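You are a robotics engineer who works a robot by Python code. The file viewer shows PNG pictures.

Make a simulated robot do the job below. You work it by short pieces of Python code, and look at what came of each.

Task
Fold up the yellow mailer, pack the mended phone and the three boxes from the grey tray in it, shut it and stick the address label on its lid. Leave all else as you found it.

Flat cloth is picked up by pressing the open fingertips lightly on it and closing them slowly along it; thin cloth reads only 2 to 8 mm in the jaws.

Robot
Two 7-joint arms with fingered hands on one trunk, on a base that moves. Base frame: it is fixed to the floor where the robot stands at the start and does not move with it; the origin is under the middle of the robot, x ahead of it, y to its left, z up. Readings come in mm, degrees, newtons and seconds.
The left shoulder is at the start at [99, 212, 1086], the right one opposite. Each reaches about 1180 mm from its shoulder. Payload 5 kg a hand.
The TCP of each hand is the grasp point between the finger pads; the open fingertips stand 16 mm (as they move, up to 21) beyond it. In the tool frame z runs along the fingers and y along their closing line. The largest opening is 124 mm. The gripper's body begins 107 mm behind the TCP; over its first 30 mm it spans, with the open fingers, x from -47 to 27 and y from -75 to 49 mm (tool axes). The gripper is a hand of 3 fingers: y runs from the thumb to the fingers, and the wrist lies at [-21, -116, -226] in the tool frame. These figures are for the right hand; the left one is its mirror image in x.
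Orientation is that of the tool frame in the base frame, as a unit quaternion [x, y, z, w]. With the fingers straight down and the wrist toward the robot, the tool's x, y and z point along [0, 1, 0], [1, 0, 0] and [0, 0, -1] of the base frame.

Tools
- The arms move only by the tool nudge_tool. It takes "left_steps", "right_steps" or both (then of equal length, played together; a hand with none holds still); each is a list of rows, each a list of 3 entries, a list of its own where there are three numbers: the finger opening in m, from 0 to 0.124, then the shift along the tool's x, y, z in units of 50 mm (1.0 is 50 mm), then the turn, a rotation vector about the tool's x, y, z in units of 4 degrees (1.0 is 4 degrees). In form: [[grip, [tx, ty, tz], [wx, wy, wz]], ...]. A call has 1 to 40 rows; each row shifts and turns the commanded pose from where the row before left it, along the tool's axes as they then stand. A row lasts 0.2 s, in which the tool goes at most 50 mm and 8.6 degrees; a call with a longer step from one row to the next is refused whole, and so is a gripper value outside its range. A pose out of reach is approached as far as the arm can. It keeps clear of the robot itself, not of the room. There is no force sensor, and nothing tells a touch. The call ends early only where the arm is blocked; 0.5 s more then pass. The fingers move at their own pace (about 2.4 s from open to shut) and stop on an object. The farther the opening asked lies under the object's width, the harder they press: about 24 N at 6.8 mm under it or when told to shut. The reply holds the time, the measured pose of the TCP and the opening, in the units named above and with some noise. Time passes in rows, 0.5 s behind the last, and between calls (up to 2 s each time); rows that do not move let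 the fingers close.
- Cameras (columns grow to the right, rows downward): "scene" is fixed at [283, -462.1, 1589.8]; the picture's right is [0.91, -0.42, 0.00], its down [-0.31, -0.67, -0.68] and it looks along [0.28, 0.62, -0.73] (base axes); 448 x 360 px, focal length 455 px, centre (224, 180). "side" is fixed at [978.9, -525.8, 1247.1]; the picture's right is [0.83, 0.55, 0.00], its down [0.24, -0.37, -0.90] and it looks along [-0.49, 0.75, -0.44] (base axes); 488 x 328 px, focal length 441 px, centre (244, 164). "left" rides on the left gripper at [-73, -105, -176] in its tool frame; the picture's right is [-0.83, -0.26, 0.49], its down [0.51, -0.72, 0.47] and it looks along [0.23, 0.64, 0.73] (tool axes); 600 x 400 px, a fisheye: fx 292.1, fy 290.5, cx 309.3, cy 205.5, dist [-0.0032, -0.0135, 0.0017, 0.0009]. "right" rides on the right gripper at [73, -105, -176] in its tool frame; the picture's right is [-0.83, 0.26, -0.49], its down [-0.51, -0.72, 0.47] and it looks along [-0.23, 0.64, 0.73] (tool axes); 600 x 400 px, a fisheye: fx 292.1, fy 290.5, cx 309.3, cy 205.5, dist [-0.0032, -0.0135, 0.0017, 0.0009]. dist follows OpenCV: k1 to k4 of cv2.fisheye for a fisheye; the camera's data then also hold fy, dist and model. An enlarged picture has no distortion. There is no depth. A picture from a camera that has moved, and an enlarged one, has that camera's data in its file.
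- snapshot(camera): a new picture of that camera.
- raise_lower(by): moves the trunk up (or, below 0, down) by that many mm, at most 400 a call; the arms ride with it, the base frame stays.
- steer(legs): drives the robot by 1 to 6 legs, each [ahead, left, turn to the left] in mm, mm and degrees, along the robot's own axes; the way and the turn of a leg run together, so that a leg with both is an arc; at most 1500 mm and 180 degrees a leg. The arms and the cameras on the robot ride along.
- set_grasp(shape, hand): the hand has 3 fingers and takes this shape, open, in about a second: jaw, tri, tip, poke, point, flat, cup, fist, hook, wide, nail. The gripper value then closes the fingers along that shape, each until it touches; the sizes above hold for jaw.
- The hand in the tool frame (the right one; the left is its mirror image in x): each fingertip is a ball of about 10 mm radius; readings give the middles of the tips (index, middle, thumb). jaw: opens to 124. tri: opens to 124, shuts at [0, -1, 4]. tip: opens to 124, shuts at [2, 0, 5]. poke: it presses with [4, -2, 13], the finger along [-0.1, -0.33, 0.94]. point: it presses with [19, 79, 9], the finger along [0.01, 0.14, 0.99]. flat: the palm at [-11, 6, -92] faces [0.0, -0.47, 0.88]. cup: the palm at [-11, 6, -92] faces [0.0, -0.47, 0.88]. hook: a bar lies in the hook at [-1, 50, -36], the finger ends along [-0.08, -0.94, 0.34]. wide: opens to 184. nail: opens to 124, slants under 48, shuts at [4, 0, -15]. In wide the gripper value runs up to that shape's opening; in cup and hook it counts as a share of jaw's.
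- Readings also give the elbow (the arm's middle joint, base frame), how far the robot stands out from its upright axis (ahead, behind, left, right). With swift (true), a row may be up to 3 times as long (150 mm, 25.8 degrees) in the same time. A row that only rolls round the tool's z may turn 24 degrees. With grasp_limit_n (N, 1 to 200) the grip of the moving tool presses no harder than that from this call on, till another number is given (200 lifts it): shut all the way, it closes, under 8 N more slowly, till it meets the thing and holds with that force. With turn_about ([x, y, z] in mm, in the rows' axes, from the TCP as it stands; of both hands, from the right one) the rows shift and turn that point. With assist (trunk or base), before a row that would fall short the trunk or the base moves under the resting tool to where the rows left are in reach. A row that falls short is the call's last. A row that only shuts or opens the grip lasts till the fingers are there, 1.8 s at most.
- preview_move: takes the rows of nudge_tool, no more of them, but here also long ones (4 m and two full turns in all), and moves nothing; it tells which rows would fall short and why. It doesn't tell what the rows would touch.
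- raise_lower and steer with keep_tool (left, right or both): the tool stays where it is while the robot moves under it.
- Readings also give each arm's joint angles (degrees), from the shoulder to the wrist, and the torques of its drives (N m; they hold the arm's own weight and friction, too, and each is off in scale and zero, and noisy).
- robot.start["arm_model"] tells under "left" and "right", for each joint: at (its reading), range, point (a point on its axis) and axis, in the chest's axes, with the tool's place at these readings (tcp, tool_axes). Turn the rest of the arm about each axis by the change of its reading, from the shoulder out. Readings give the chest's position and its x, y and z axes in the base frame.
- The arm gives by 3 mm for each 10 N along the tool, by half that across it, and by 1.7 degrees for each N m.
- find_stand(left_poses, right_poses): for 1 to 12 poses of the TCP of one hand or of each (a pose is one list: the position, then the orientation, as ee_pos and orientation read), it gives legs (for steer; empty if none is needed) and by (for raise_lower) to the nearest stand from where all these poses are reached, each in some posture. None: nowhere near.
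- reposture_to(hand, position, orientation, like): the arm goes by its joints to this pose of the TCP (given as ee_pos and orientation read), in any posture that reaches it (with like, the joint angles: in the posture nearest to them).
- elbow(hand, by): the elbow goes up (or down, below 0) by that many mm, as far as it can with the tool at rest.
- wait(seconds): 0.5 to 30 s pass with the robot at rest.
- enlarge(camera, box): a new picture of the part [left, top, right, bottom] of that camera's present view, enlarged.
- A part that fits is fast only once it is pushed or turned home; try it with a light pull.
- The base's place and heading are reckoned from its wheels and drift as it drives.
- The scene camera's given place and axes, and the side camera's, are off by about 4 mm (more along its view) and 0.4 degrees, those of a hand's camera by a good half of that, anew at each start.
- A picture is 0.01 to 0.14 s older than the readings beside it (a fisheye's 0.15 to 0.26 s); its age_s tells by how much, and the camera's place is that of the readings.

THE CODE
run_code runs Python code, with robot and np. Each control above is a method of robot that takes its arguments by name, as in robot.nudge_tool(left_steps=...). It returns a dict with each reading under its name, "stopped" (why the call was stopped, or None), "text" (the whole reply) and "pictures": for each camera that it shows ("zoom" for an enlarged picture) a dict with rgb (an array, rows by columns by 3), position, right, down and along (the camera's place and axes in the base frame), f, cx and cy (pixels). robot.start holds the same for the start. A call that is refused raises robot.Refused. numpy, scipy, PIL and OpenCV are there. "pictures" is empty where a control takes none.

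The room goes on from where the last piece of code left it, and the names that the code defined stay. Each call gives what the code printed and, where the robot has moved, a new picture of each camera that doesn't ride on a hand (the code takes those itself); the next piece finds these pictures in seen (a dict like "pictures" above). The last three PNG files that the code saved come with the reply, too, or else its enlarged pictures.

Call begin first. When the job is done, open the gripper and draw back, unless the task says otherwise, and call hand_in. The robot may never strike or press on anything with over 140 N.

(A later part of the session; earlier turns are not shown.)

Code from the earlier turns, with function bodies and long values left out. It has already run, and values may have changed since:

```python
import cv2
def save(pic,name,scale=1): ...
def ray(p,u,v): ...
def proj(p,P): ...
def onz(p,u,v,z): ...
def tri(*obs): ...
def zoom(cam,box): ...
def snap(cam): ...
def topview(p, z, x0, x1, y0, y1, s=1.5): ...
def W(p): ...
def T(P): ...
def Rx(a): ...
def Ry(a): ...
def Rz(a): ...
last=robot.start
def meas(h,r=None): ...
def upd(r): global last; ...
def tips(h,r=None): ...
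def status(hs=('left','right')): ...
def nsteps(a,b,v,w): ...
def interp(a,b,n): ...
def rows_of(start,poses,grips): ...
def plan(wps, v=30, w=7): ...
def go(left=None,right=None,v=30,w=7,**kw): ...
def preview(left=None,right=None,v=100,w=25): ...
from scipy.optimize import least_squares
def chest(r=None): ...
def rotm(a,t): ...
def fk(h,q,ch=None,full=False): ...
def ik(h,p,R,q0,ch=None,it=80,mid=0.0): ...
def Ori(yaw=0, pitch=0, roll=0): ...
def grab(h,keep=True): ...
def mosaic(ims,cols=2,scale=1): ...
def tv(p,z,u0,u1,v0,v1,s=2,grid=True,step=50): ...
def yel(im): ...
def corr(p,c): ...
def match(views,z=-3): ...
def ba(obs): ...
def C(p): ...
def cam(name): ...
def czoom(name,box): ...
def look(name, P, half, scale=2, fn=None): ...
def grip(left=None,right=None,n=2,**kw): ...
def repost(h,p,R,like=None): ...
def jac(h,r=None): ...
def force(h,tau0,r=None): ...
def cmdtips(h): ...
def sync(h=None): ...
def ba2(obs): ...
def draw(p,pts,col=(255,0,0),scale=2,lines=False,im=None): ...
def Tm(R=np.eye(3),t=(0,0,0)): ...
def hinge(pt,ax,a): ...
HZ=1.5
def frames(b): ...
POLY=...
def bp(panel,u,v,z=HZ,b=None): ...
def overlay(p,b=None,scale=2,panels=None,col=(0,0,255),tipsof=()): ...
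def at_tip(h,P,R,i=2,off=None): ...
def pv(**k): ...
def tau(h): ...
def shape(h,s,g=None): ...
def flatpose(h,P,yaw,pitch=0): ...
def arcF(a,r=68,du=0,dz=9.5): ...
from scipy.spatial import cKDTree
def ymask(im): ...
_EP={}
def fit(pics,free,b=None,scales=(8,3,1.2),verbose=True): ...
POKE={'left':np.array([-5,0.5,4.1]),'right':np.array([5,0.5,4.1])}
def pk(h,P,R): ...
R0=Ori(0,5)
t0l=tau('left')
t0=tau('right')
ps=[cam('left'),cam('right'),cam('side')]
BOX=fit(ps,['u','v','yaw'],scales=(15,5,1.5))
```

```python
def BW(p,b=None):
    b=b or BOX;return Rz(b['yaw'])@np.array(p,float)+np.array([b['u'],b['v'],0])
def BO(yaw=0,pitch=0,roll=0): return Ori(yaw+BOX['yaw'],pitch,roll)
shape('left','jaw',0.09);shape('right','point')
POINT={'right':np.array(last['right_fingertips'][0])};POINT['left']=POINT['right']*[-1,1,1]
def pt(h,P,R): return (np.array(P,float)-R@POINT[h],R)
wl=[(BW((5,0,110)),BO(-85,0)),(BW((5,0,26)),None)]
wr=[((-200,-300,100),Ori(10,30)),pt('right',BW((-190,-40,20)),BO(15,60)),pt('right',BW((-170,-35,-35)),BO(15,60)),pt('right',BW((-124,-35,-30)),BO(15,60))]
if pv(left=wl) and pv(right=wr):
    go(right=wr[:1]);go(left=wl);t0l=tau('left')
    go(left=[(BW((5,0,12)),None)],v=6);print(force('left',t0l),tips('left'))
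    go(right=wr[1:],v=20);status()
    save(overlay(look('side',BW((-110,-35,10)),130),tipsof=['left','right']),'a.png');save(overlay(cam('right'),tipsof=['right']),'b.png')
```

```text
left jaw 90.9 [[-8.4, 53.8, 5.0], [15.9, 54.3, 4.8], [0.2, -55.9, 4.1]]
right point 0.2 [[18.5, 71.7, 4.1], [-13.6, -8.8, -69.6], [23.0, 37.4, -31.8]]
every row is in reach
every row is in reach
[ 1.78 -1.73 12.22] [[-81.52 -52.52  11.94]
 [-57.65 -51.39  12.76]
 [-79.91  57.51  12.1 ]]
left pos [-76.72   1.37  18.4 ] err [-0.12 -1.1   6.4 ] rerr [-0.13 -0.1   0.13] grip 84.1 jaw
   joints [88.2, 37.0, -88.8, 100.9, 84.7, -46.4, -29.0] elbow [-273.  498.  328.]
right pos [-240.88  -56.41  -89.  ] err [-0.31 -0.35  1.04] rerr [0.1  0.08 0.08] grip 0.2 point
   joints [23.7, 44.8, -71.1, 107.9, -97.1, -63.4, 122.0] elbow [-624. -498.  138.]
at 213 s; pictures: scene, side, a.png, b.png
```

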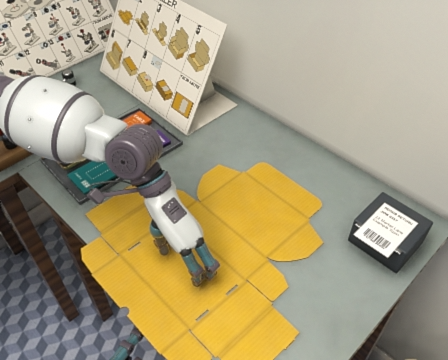

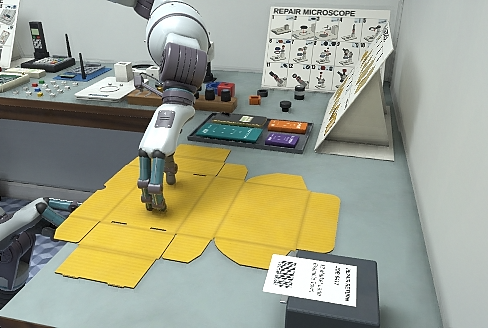

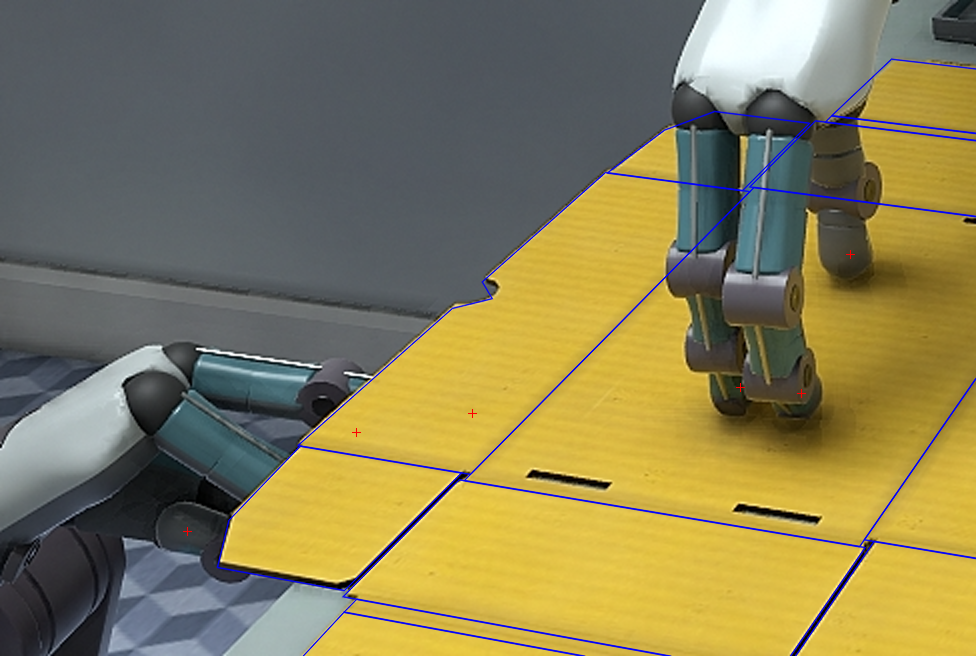

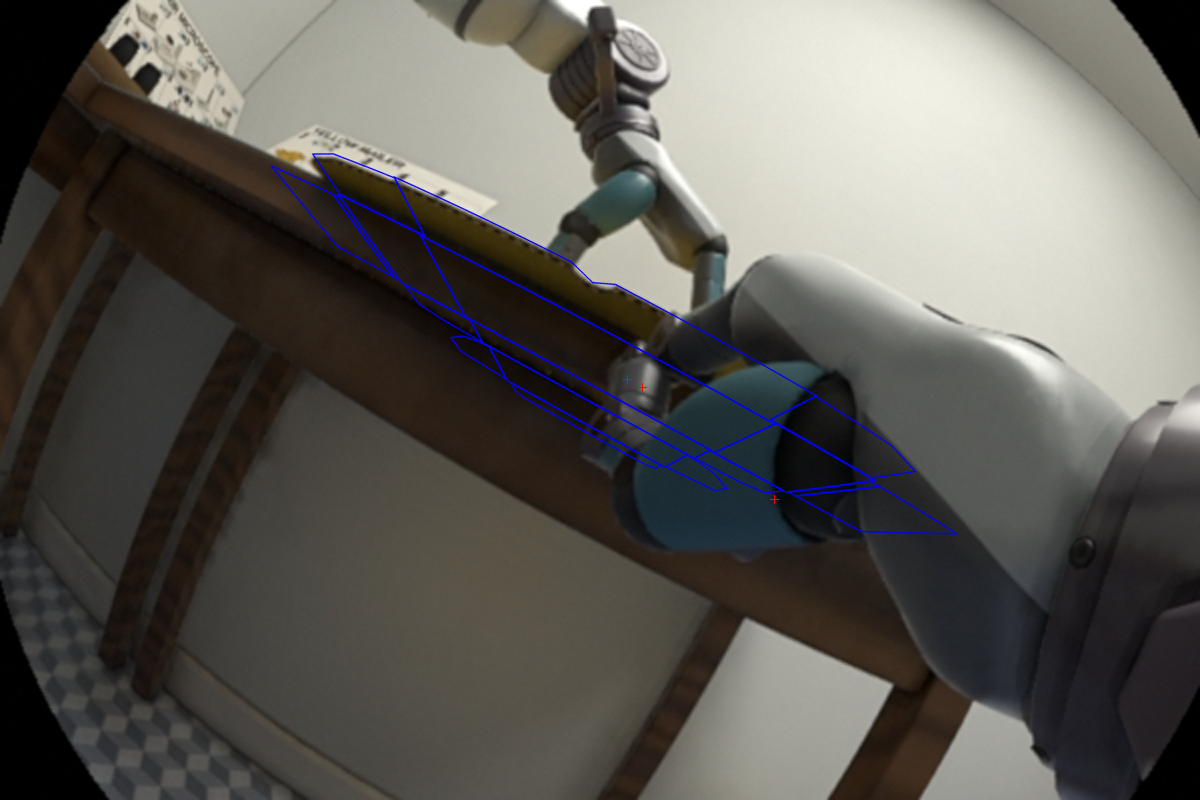

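```python
print(last['right_fingertips'])
def Fpt(a,r=50,n=12,v=-35):
    b=dict(BOX);b['F']=a;return bp('F',-74-r,v,HZ-n,b)
def Fpose(a,r=50,n=12,v=-35): return pt('right',Fpt(a,r,n,v),BO(15,np.interp(a,[0,50,90,140],[60,55,42,22])))
t0=tau('right')
for a in (0,10,20,35,50):
    go(right=[Fpose(a)],v=6);print(a,tips('right')[0]-Fpt(a),force('right',t0))
p1=look('side',BW((-100,-35,30)),150);b1=fit([p1],['F'],b={**BOX,'F':50})
go(right=[Fpose(30),Fpose(10,r=55)],v=8);upd(robot.wait(seconds=1))
p2=look('side',BW((-100,-35,30)),150);b2=fit([p2],['F'],b={**BOX,'F':25},scales=(15,5,1.5))
save(overlay(p1,b1),'a.png');save(overlay(p2,b2),'b.png')
```

```text
[[18.5, 71.7, 4.1], [-13.6, -8.8, -69.6], [23.0, 37.4, -31.8]]
0 [-1.75 -1.29  6.42] [-3.54 -2.56 -1.21]
10 [-0.95  1.94  4.06] [-2.13 -1.98 -1.85]
20 [-1.14  0.27  4.53] [-0.44  1.96 -7.18]
35 [-2.45  1.4   8.9 ] [-1.18  0.09 -4.92]
50 [0.49 0.89 7.57] [ 0.03  1.61 -7.69]
{'F': 59.4} inliers 0.54
{'F': 25.1} inliers 0.52
at 222 s; pictures: scene, side, a.png, b.png
```

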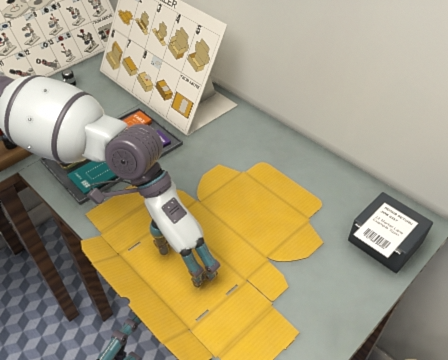

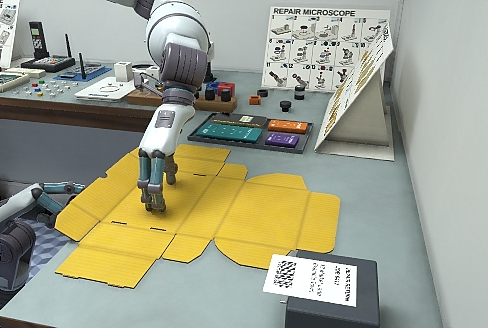

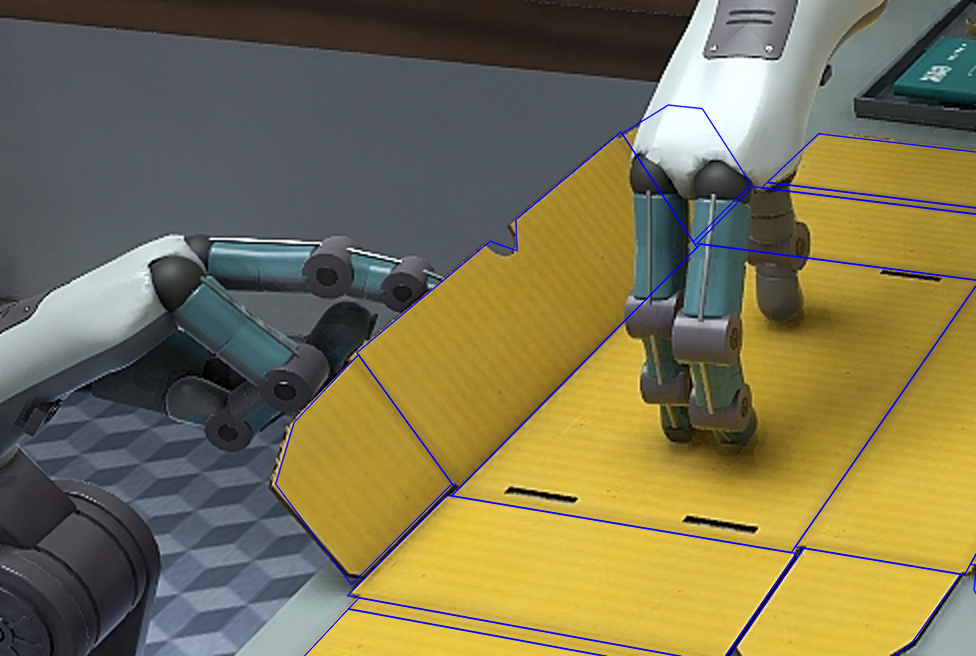

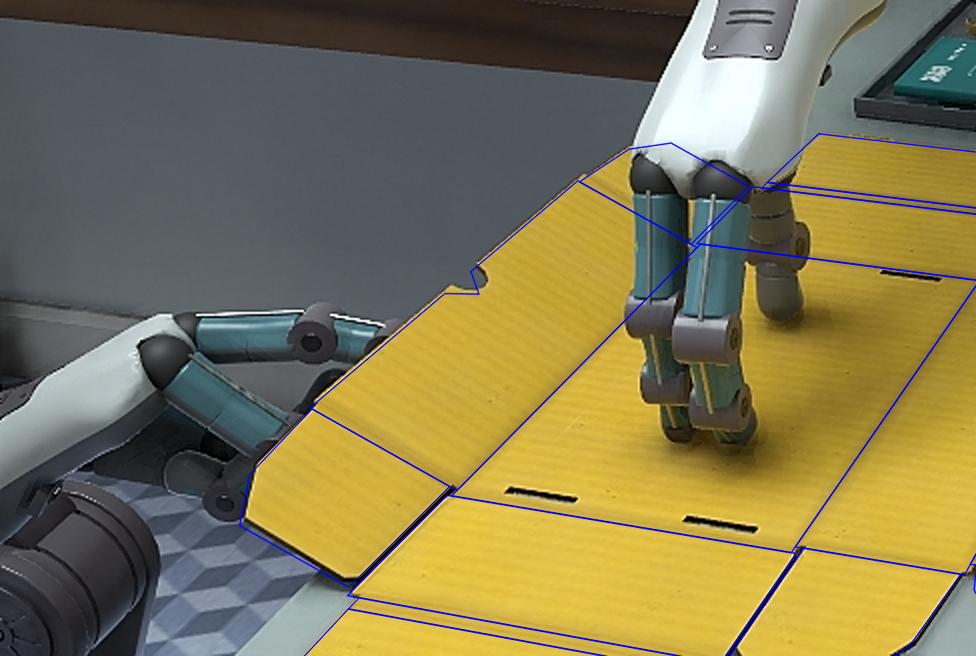

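```python
print(last['right_fingertips']);status(['right'])
go(right=[Fpose(-15,r=65)],v=8);upd(robot.wait(seconds=2))
p2=look('side',BW((-100,-35,30)),150);b2=fit([p2],['F'],b={**BOX,'F':20},scales=(15,5,1.5));print(last['right_fingertips'])
save(overlay(p2,b2,tipsof=['right']),'b.png')
```

```text
[[19.4, 77.4, -0.3], [-13.6, -8.8, -69.6], [23.0, 37.4, -31.8]]
right pos [-245.98  -55.2   -58.6 ] err [1.85 0.92 1.51] rerr [-0.15  0.05 -0.16] grip 118.9 point
   joints [22.6, 46.6, -69.9, 113.5, -94.1, -62.2, 117.1] elbow [-627. -510.  148.]
{'F': 24.8} inliers 0.52
[[19.4, 77.4, -0.3], [-13.6, -8.8, -69.6], [23.0, 37.4, -31.8]]
at 225 s; pictures: scene, side, b.png
```

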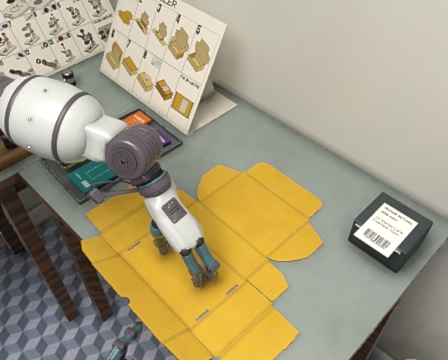

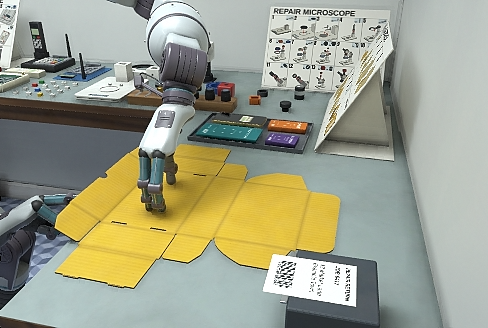

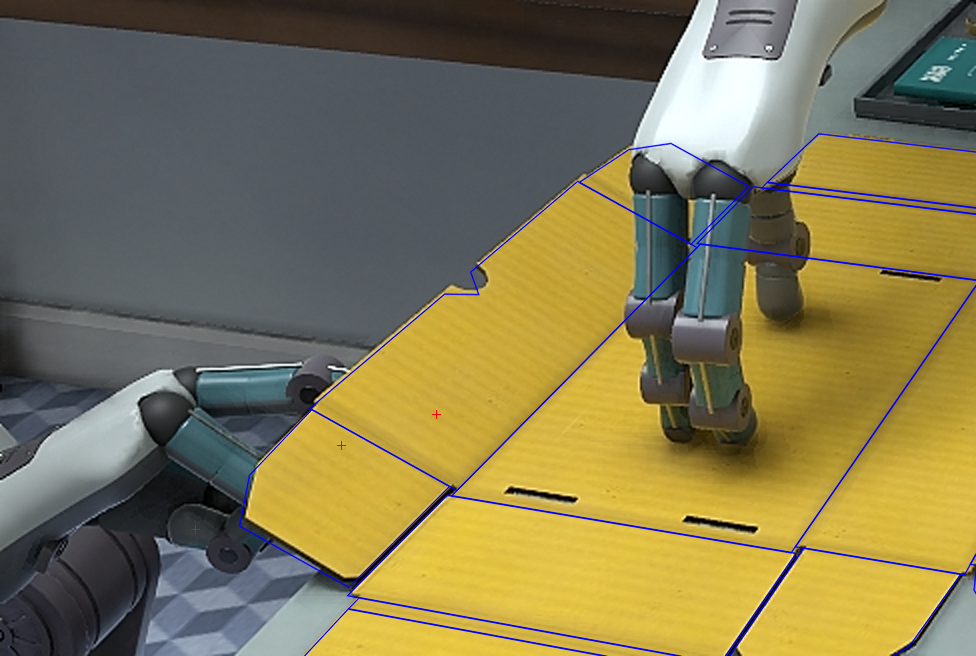

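```python
POINT={'right':np.array([19.2,77.,0.])};POINT['left']=POINT['right']*[-1,1,1]
go(right=[Fpose(a) for a in (10,25,40,55,70,85,100)],v=8);print(tips('right')[0]-Fpt(100))
go(right=[Fpose(a,r=54) for a in (110,120,128)],v=6);print(tips('right')[0]-Fpt(128,r=54));status()
p1=look('side',BW((-70,-35,30)),150);b1=fit([p1],['F'],b={**BOX,'F':128})
go(right=[Fpose(a,r=54) for a in (115,100,85,70)]+[Fpose(60,r=80)],v=8);upd(robot.wait(seconds=1))
p2=look('side',BW((-70,-35,30)),150);b2=fit([p2,cam('right')],['F','u','v','yaw'],b={**BOX,'F':85},scales=(15,5,1.5))
save(overlay(p1,b1),'a.png');save(overlay(p2,b2),'b.png')
```

```text
[0.51 0.36 5.14]
[-1.66  1.62  1.67]
left pos [-76.89   0.9   18.2 ] err [-0.29 -1.57  6.2 ] rerr [-0.13 -0.1   0.13] grip 88.4 jaw
   joints [88.1, 36.9, -88.8, 100.8, 84.7, -46.3, -29.0] elbow [-270.  496.  329.]
right pos [-196.07  -64.23   18.7 ] err [-0.89  1.36  1.98] rerr [ 0.11 -0.36  0.2 ] grip 119.0 point
   joints [36.7, 53.1, -64.3, 134.9, -27.4, -60.9, 75.5] elbow [-549. -546.  201.]
{'F': 123.9} inliers 0.55
{'F': 81.4, 'u': -80.0, 'v': 5.1, 'yaw': -1.8} inliers 0.63
at 234 s; pictures: scene, side, a.png, b.png
```

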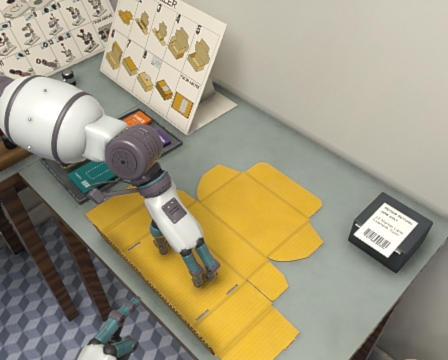

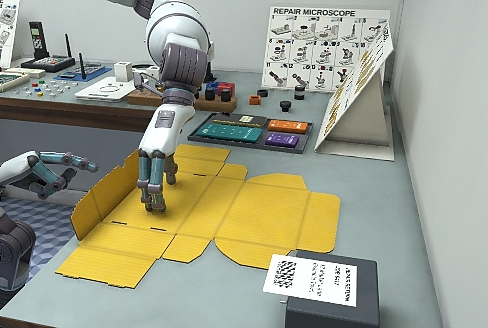

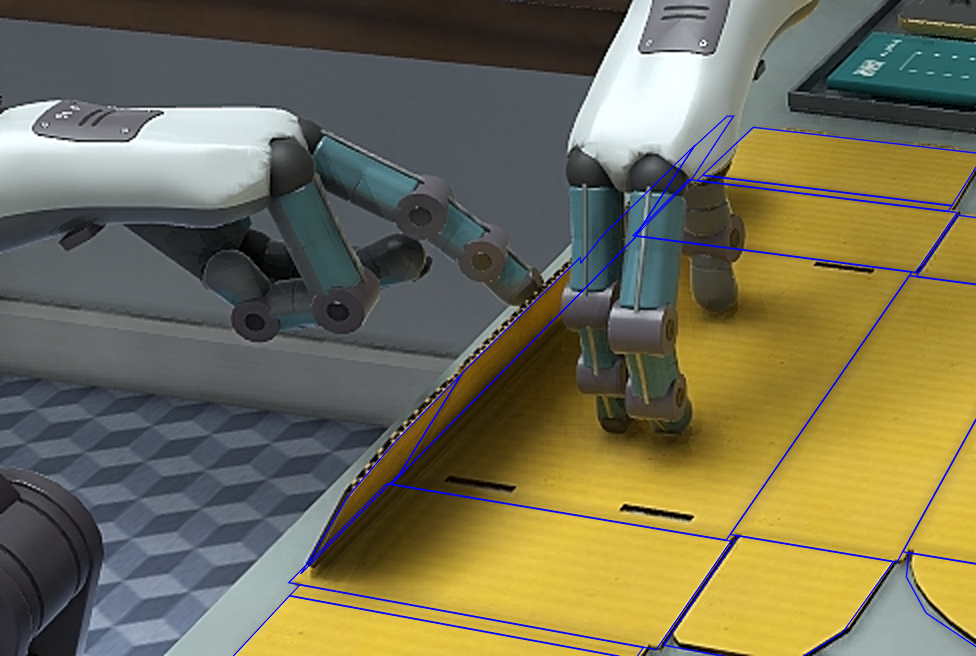

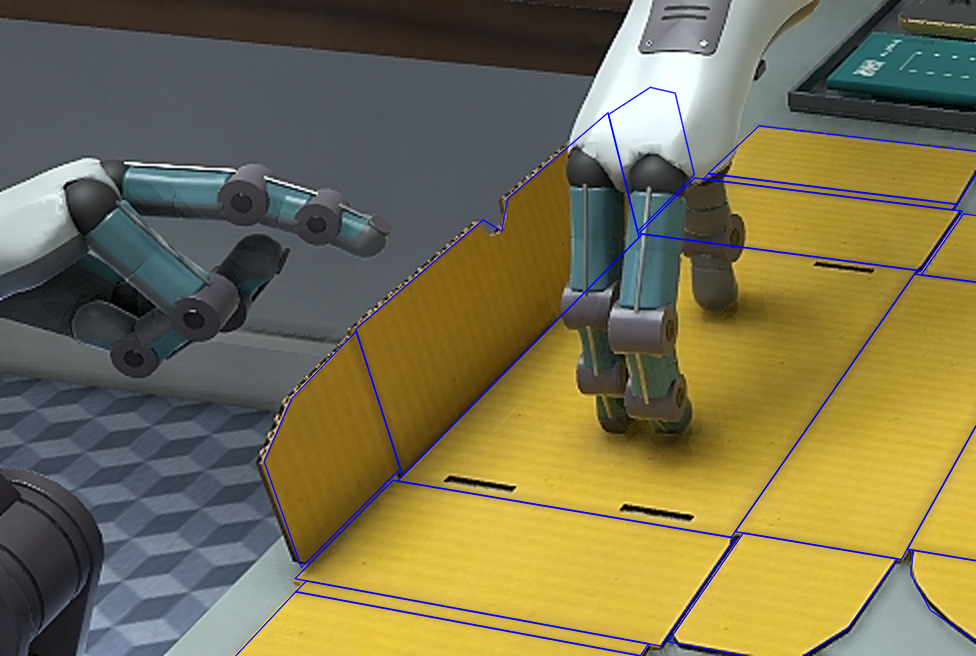

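```python
BOX=b2
go(left=[(BW((5,0,30)),None),(BW((22,30,30)),None)],v=10);go(left=[(BW((22,30,12)),None)],v=6)
go(right=[Fpose(a,r=54) for a in (70,85,100,115,125,133,138)],v=7);print(tips('right')[0]-Fpt(138,r=54))
p1=look('side',BW((-70,-35,30)),150);b1=fit([p1,cam('scene')],['F'],b={**BOX,'F':135})
go(right=[Fpose(a,r=54) for a in (120,100,85,70)]+[Fpose(60,r=80)],v=8);upd(robot.wait(seconds=1))
p2=look('side',BW((-70,-35,30)),150);b2=fit([p2,cam('right')],['F','u','v','yaw'],b={**BOX,'F':90},scales=(8,3,1.5))
save(overlay(p1,b1,scale=1.5),'a.png');save(overlay(p2,b2),'b.png')
```

```text
[-2.8   0.89  1.03]
{'F': 219.1} inliers 0.59
{'F': 90.7, 'u': -80.1, 'v': 5.6, 'yaw': -1.7} inliers 0.65
at 244 s; pictures: scene, side, a.png, b.png
```

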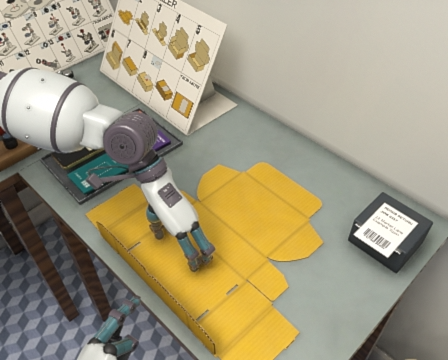

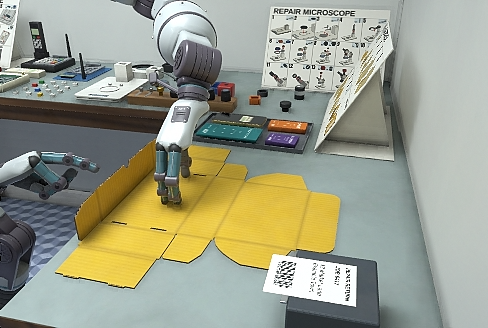

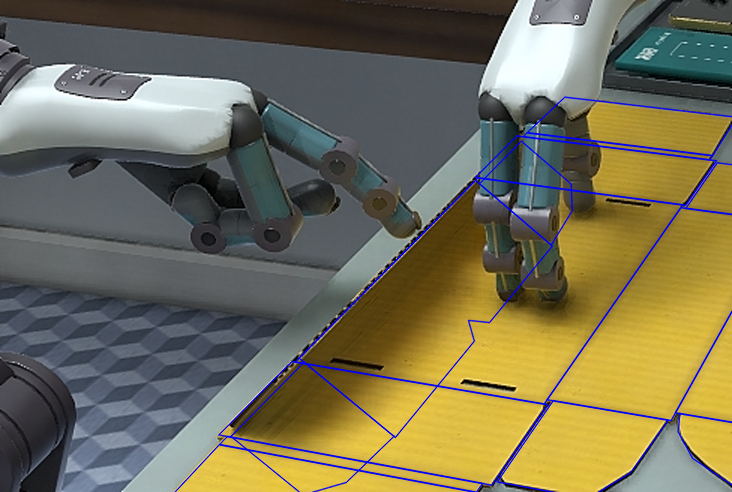

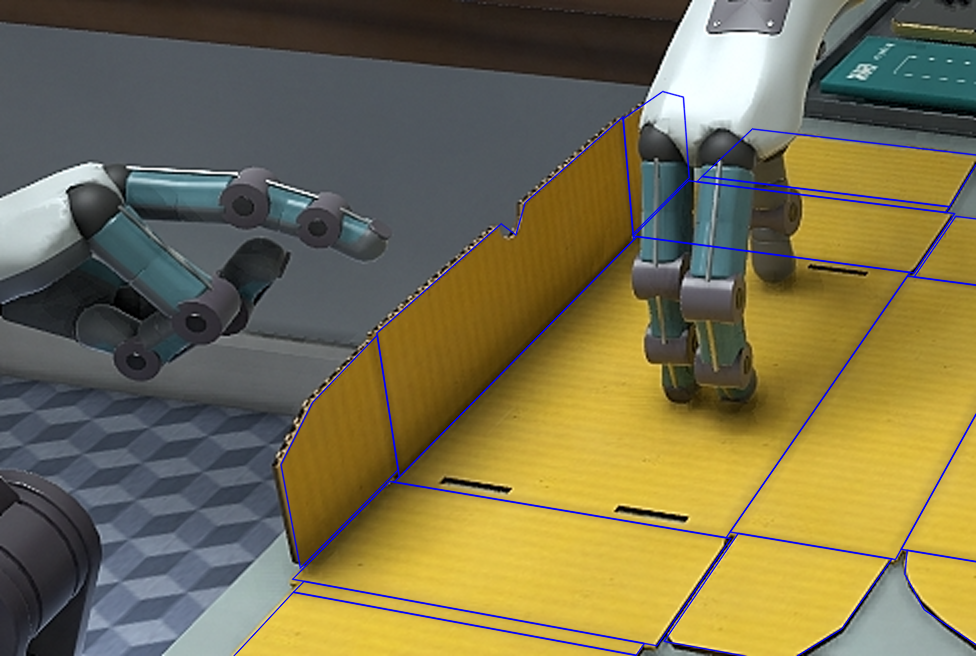

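```python
BOX=b2
def Ept(e,a,r=48,n=12,zh=36):
    b=dict(BOX);b[e]=a;s=1 if e[1]=='L' else -1;su=-1 if e[0]=='F' else 1
    return bp(e,su*(74+zh),s*(112+r),HZ-n,b)
def EposeFR(a,**k): return pt('right',Ept('FR',a,**k),BO(np.interp(a,[0,135],[40,80]),10))
wp=[pt('right',BW((-140,-120,70)),BO(25,30)),EposeFR(-15)]
arc=[EposeFR(a) for a in range(0,136,15)]+[EposeFR(138)]
if pv(right=wp+arc):
    go(right=wp,v=15);go(right=arc[:7],v=8)
    p1=look('side',BW((-50,-110,30)),110);b1=fit([p1],['FR','F'],b={**BOX,'FR':90})
    save(overlay(p1,b1),'a.png');save(overlay(cam('right'),b1),'b.png');status()
```

```text
every row is in reach
{'FR': 93.7, 'F': 92.4} inliers 0.57
left pos [-56.58  34.07  17.9 ] err [ 0.48 -0.33  5.9 ] rerr [-0.75 -0.36  0.13] grip 89.1 jaw
   joints [87.4, 39.3, -87.4, 98.7, 89.1, -46.7, -35.5] elbow [-283.  513.  333.]
right pos [-122.67 -193.74   23.8 ] err [1.35 0.68 0.26] rerr [ 0.01 -0.27  0.05] grip 119.0 point
   joints [75.4, 69.5, -81.5, 113.2, 95.5, -28.2, -38.7] elbow [-476. -620.  382.]
at 251 s; pictures: scene, side, a.png, b.png
```

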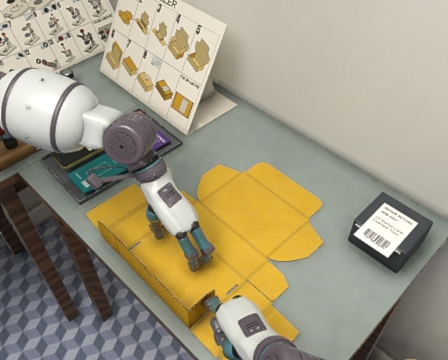

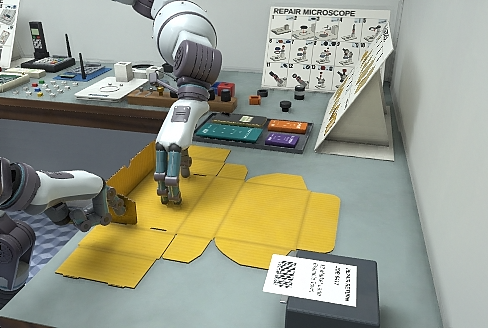

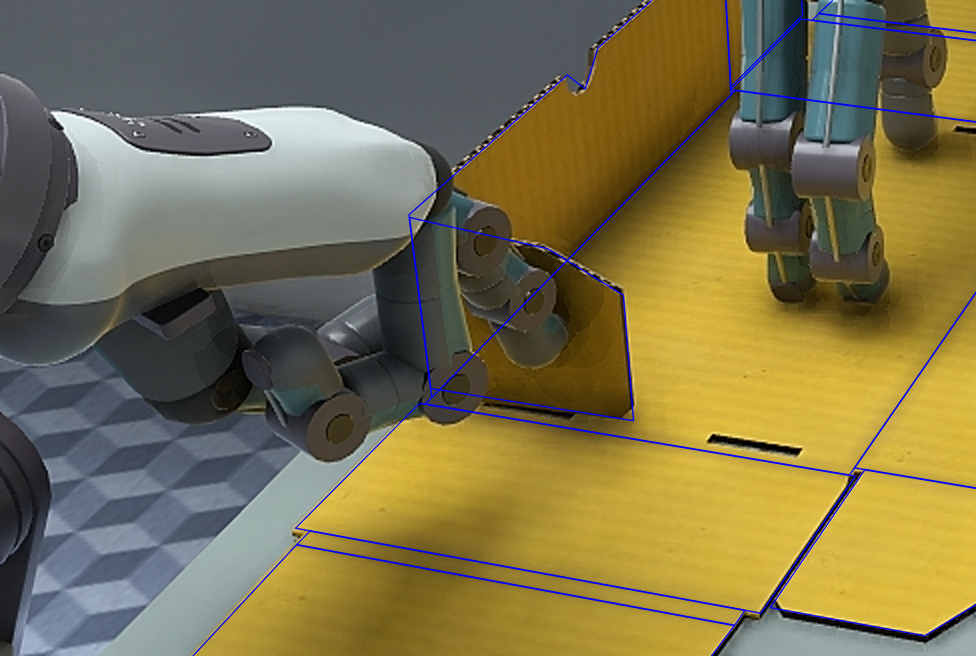

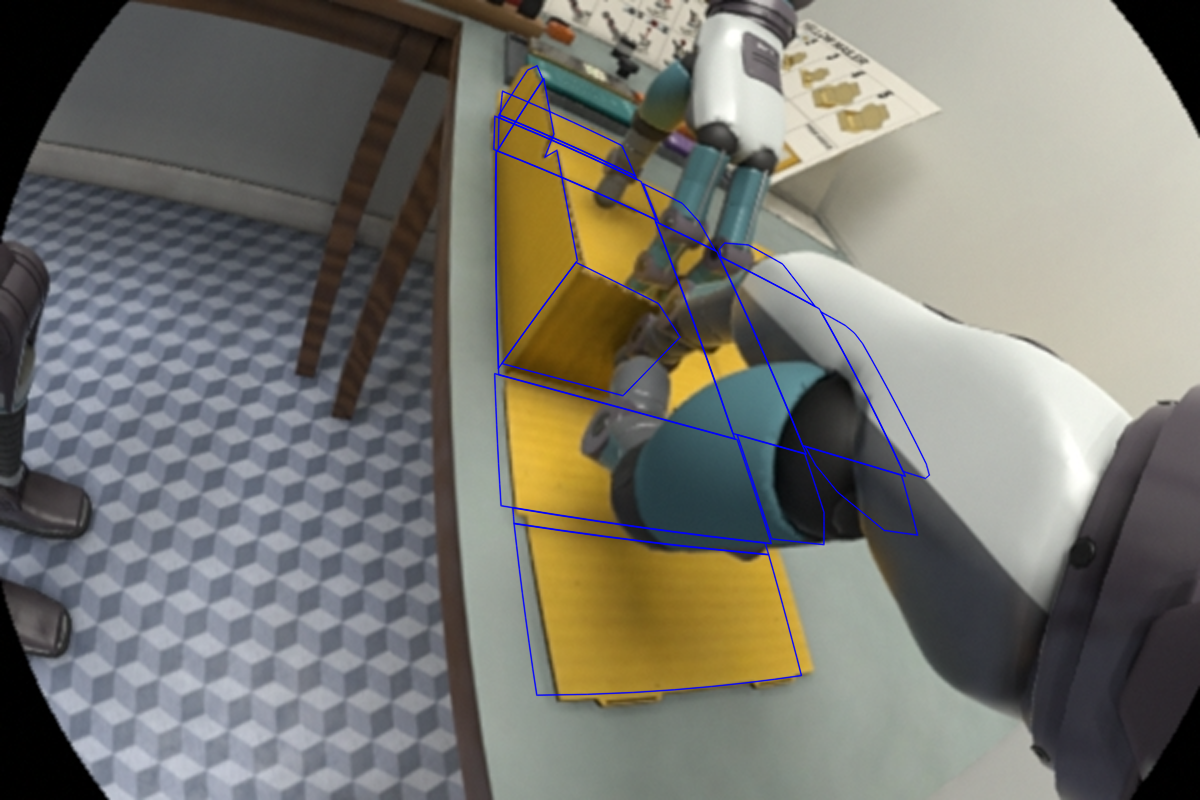

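```python
ps=[cam('side'),cam('scene'),cam('right')];b1=fit(ps,['u','v','yaw','FR','F'],b=b1,scales=(4,1.5));BOX.update(u=b1['u'],v=b1['v'],yaw=b1['yaw'])
go(right=[EposeFR(a) for a in (100,110,120,130,136)],v=6)
p1=look('side',BW((-50,-110,30)),110);b1=fit([p1,look('scene',BW((-50,-110,30)),110)],['FR','F'],b={**BOX,'FR':135},scales=(4,1.5))
go(right=[EposeFR(a) for a in (120,100,80,60)]+[pt('right',BW((-60,-200,90)),BO(60,10))],v=10)
ps=[look('side',BW((-50,-110,30)),130),look('scene',BW((-50,-110,30)),130),cam('right')];b2=fit(ps,['u','v','yaw','FR','F'],b={**BOX,'FR':90},scales=(6,3,1.5))
save(overlay(p1,b1,scale=1.5),'a.png');save(mosaic([overlay(p,b2,scale=1.4) for p in ps]),'b.png')
```

```text
{'u': -78.8, 'v': 3.1, 'yaw': -1.1, 'FR': 92.7, 'F': 92.0} inliers 0.45
{'FR': 134.3, 'F': 86.9} inliers 0.46
{'u': -79.9, 'v': 2.0, 'yaw': -1.5, 'FR': 90.1, 'F': 86.4} inliers 0.56
at 257 s; pictures: scene, side, a.png, b.png
```

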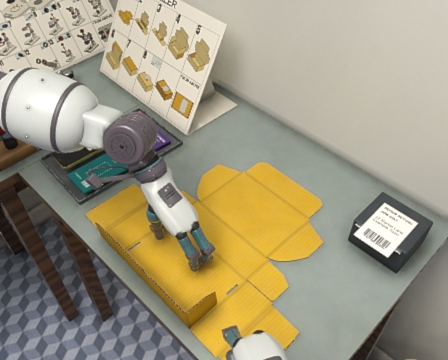

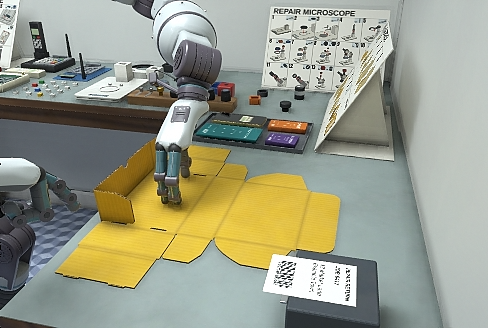

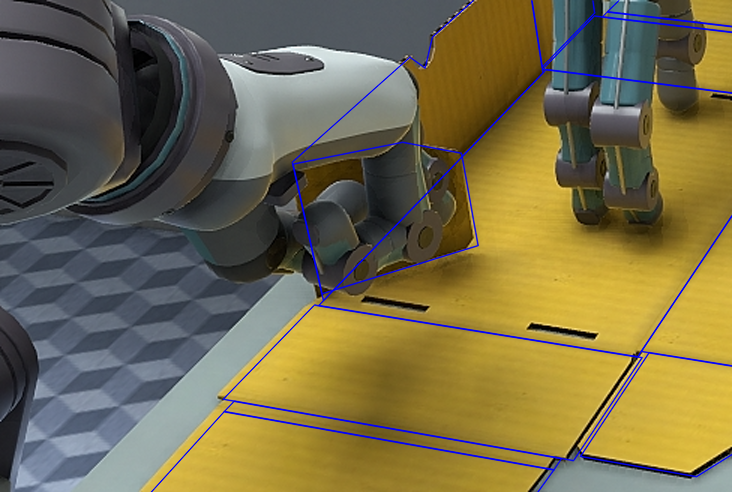

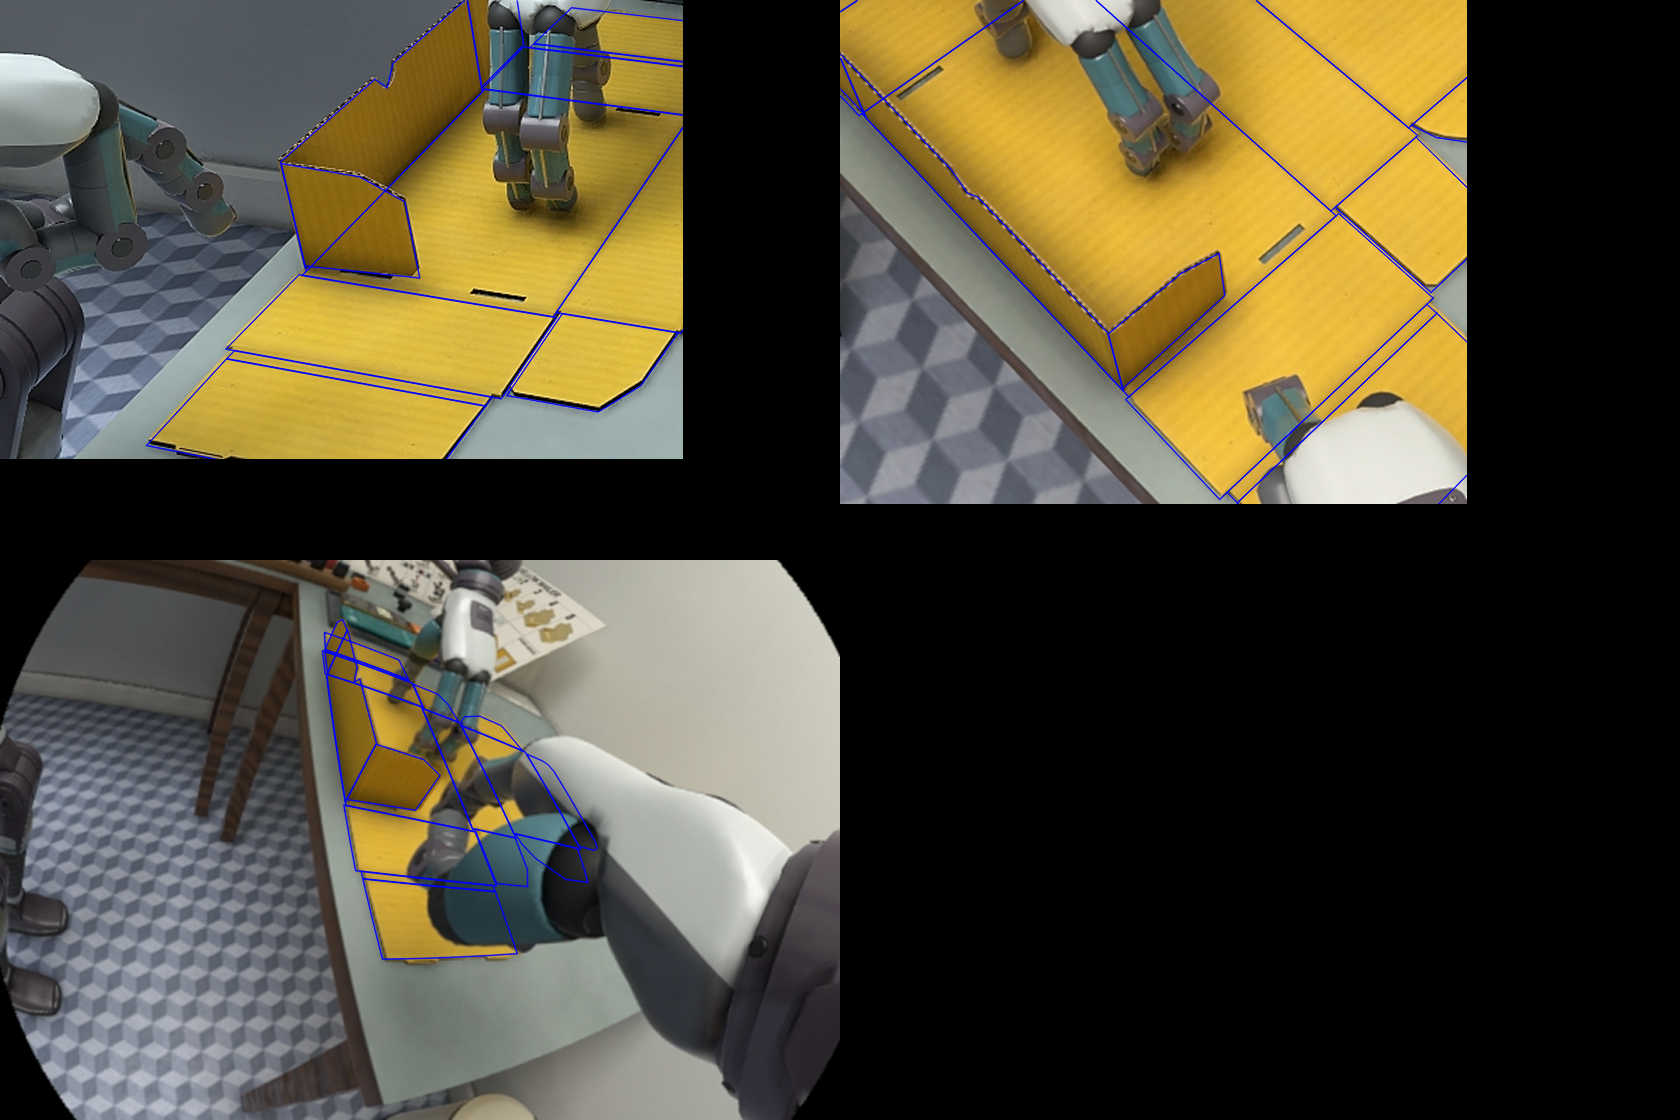

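```python
BOX=b2
upd(robot.wait(seconds=30))
ps=[look('side',BW((-50,-110,30)),130),look('scene',BW((-50,-110,30)),130)];b2=fit(ps,['FR','F'],b={**BOX},scales=(3,1.5))
upd(robot.wait(seconds=30))
ps=[look('side',BW((-50,-110,30)),130),look('scene',BW((-50,-110,30)),130)];b2=fit(ps,['FR','F'],b={**BOX},scales=(3,1.5))
save(mosaic([overlay(p,BOX,scale=1.6) for p in ps]),'b.png')
```

```text
{'FR': 89.6, 'F': 86.4} inliers 0.61
{'FR': 89.6, 'F': 86.4} inliers 0.62
at 317 s; pictures: scene, side, b.png
```

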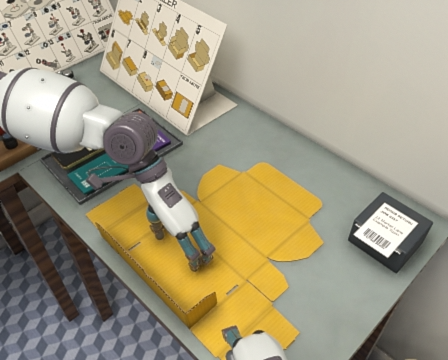

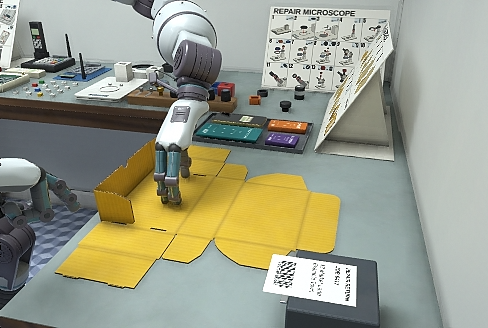

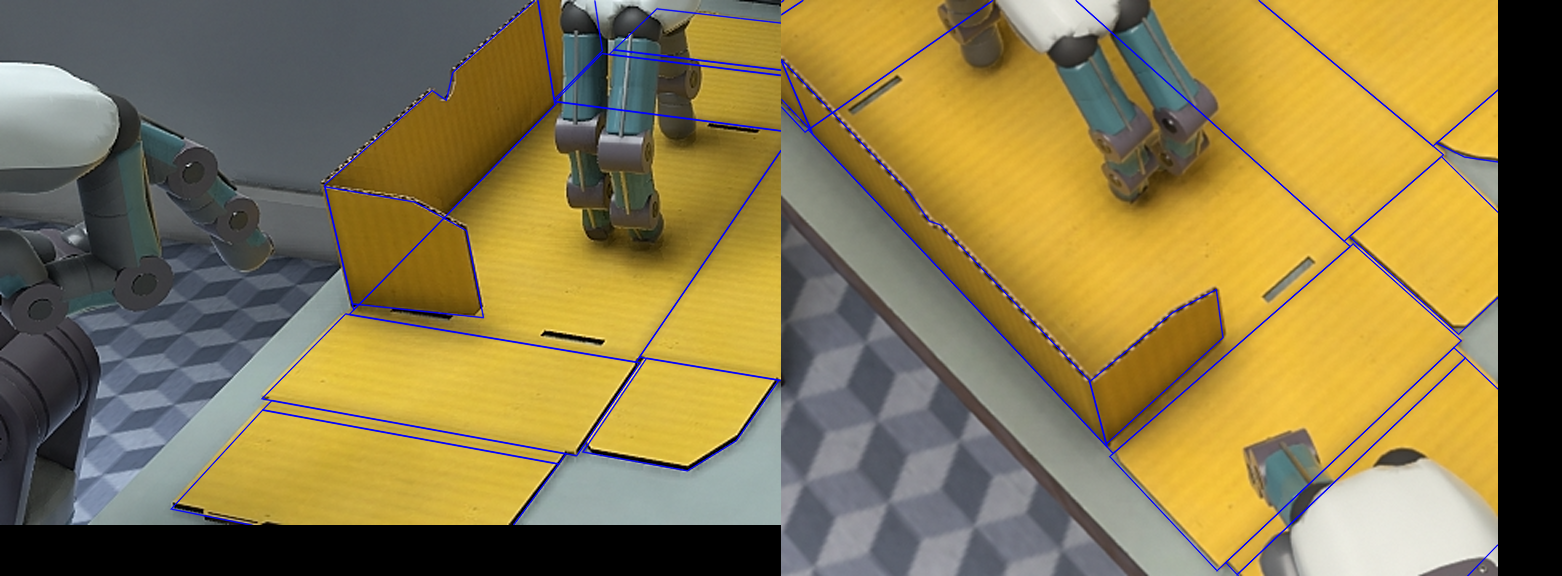

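```python
go(left=[(BW((22,30,110)),None),(BW((-40,240,130)),BO(-50,10))],right=[(BW((-20,-220,130)),BO(70,0))])
shape('left','point');shape('right','jaw',0.09)
go(right=[(BW((22,-20,115)),BO(85,0)),(BW((22,-20,28)),None)],v=20);t0=tau('right')
go(right=[(BW((22,-20,11)),None)],v=6);print(force('right',t0),tips('right'),last['left_fingertips'])
def EposeFL(a,**k): return pt('left',Ept('FL',a,**k),BO(-np.interp(a,[0,135],[40,80]),10))
wp=[pt('left',BW((-105,170,120)),BO(-40,10)),EposeFL(-20)]
arc=[EposeFL(a) for a in range(0,91,15)]
if pv(left=wp+arc+[EposeFL(136)]):
    go(left=wp,v=15);go(left=arc,v=8)
    ps=[look('side',BW((-50,110,30)),130),look('scene',BW((-50,110,30)),130),cam('left')];b1=fit(ps,['u','v','yaw','FL','F'],b={**BOX,'FL':90},scales=(4,1.5))
    save(mosaic([overlay(p,b1,scale=1.4,tipsof=['left']) for p in ps]),'b.png');status()
```

```text
Traceback (most recent call last):
  File "code52", line 2, in <module>
    go(left=[(BW((22,30,110)),None),(BW((-40,240,130)),BO(-50,10))],right=[(BW((-20,-220,130)),BO(70,0))])
    ~~^^^^^^^^^^^^^^^^^^^^^^^^^^^^^^^^^^^^^^^^^^^^^^^^^^^^^^^^^^^^^^^^^^^^^^^^^^^^^^^^^^^^^^^^^^^^^^^^^^^^
  File "code7", line 57, in go
    out=plan(wps,v,w); n=len(next(iter(out.values()))[0])
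  File "code7", line 48, in plan
    x=wps[h][i]
      ~~~~~~^^^
IndexError: list index out of range
at 317 s; pictures: none, as the robot has not moved
```

```python
go(left=[(BW((22,30,110)),None),(BW((-40,240,130)),BO(-50,10))],right=[(None,None),(BW((-20,-220,130)),BO(70,0))])
shape('left','point');shape('right','jaw',0.09)
go(right=[(BW((22,-20,115)),BO(85,0)),(BW((22,-20,28)),None)],v=20);t0=tau('right')
go(right=[(BW((22,-20,11)),None)],v=6);print(force('right',t0),tips('right'),last['left_fingertips'])
def EposeFL(a,**k): return pt('left',Ept('FL',a,**k),BO(-np.interp(a,[0,135],[40,80]),10))
wp=[pt('left',BW((-105,170,120)),BO(-40,10)),EposeFL(-20)]
arc=[EposeFL(a) for a in range(0,91,15)]
if pv(left=wp+arc+[EposeFL(136)]):
    go(left=wp,v=15);go(left=arc,v=8)
    ps=[look('side',BW((-50,110,30)),130),look('scene',BW((-50,110,30)),130),cam('left')];b1=fit(ps,['u','v','yaw','FL','F'],b={**BOX,'FL':90},scales=(4,1.5))
    save(mosaic([overlay(p,b1,scale=1.4,tipsof=['left']) for p in ps]),'b.png');status()
```

```text
left point 0.0 [[-18.9, 78.0, 0.3], [14.5, -7.7, -69.7], [-23.2, 36.9, -32.8]]
right jaw 91.0 [[8.6, 54.5, 4.6], [-15.0, 55.0, 4.9], [0.4, -56.6, 4.1]]
[ 0.48  1.18 13.38] [[-58.95  39.35  12.29]
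 [-34.99  35.08  12.85]
 [-63.97 -71.94  12.17]] [[-18.9, 78.0, 0.3], [14.5, -7.7, -69.7], [-23.2, 36.9, -32.8]]
every row is in reach
{'u': -79.8, 'v': 2.1, 'yaw': -2.0, 'FL': 91.9, 'F': 90.3} inliers 0.52
left pos [-115.75  204.37   26.2 ] err [-0.37  0.14 -0.87] rerr [-0.18 -0.21  0.17] grip 119.2 point
   joints [92.4, 64.6, -100.8, 112.9, 96.8, -23.2, -36.0] elbow [-419.  655.  409.]
right pos [-56.81 -15.62  17.  ] err [1.62 2.94 6.  ] rerr [-0.03 -0.11 -0.43] grip 86.4 jaw
   joints [85.0, 43.2, -84.2, 100.4, 87.4, -47.8, -34.3] elbow [-307. -484.  330.]
at 339 s; pictures: scene, side, b.png
```

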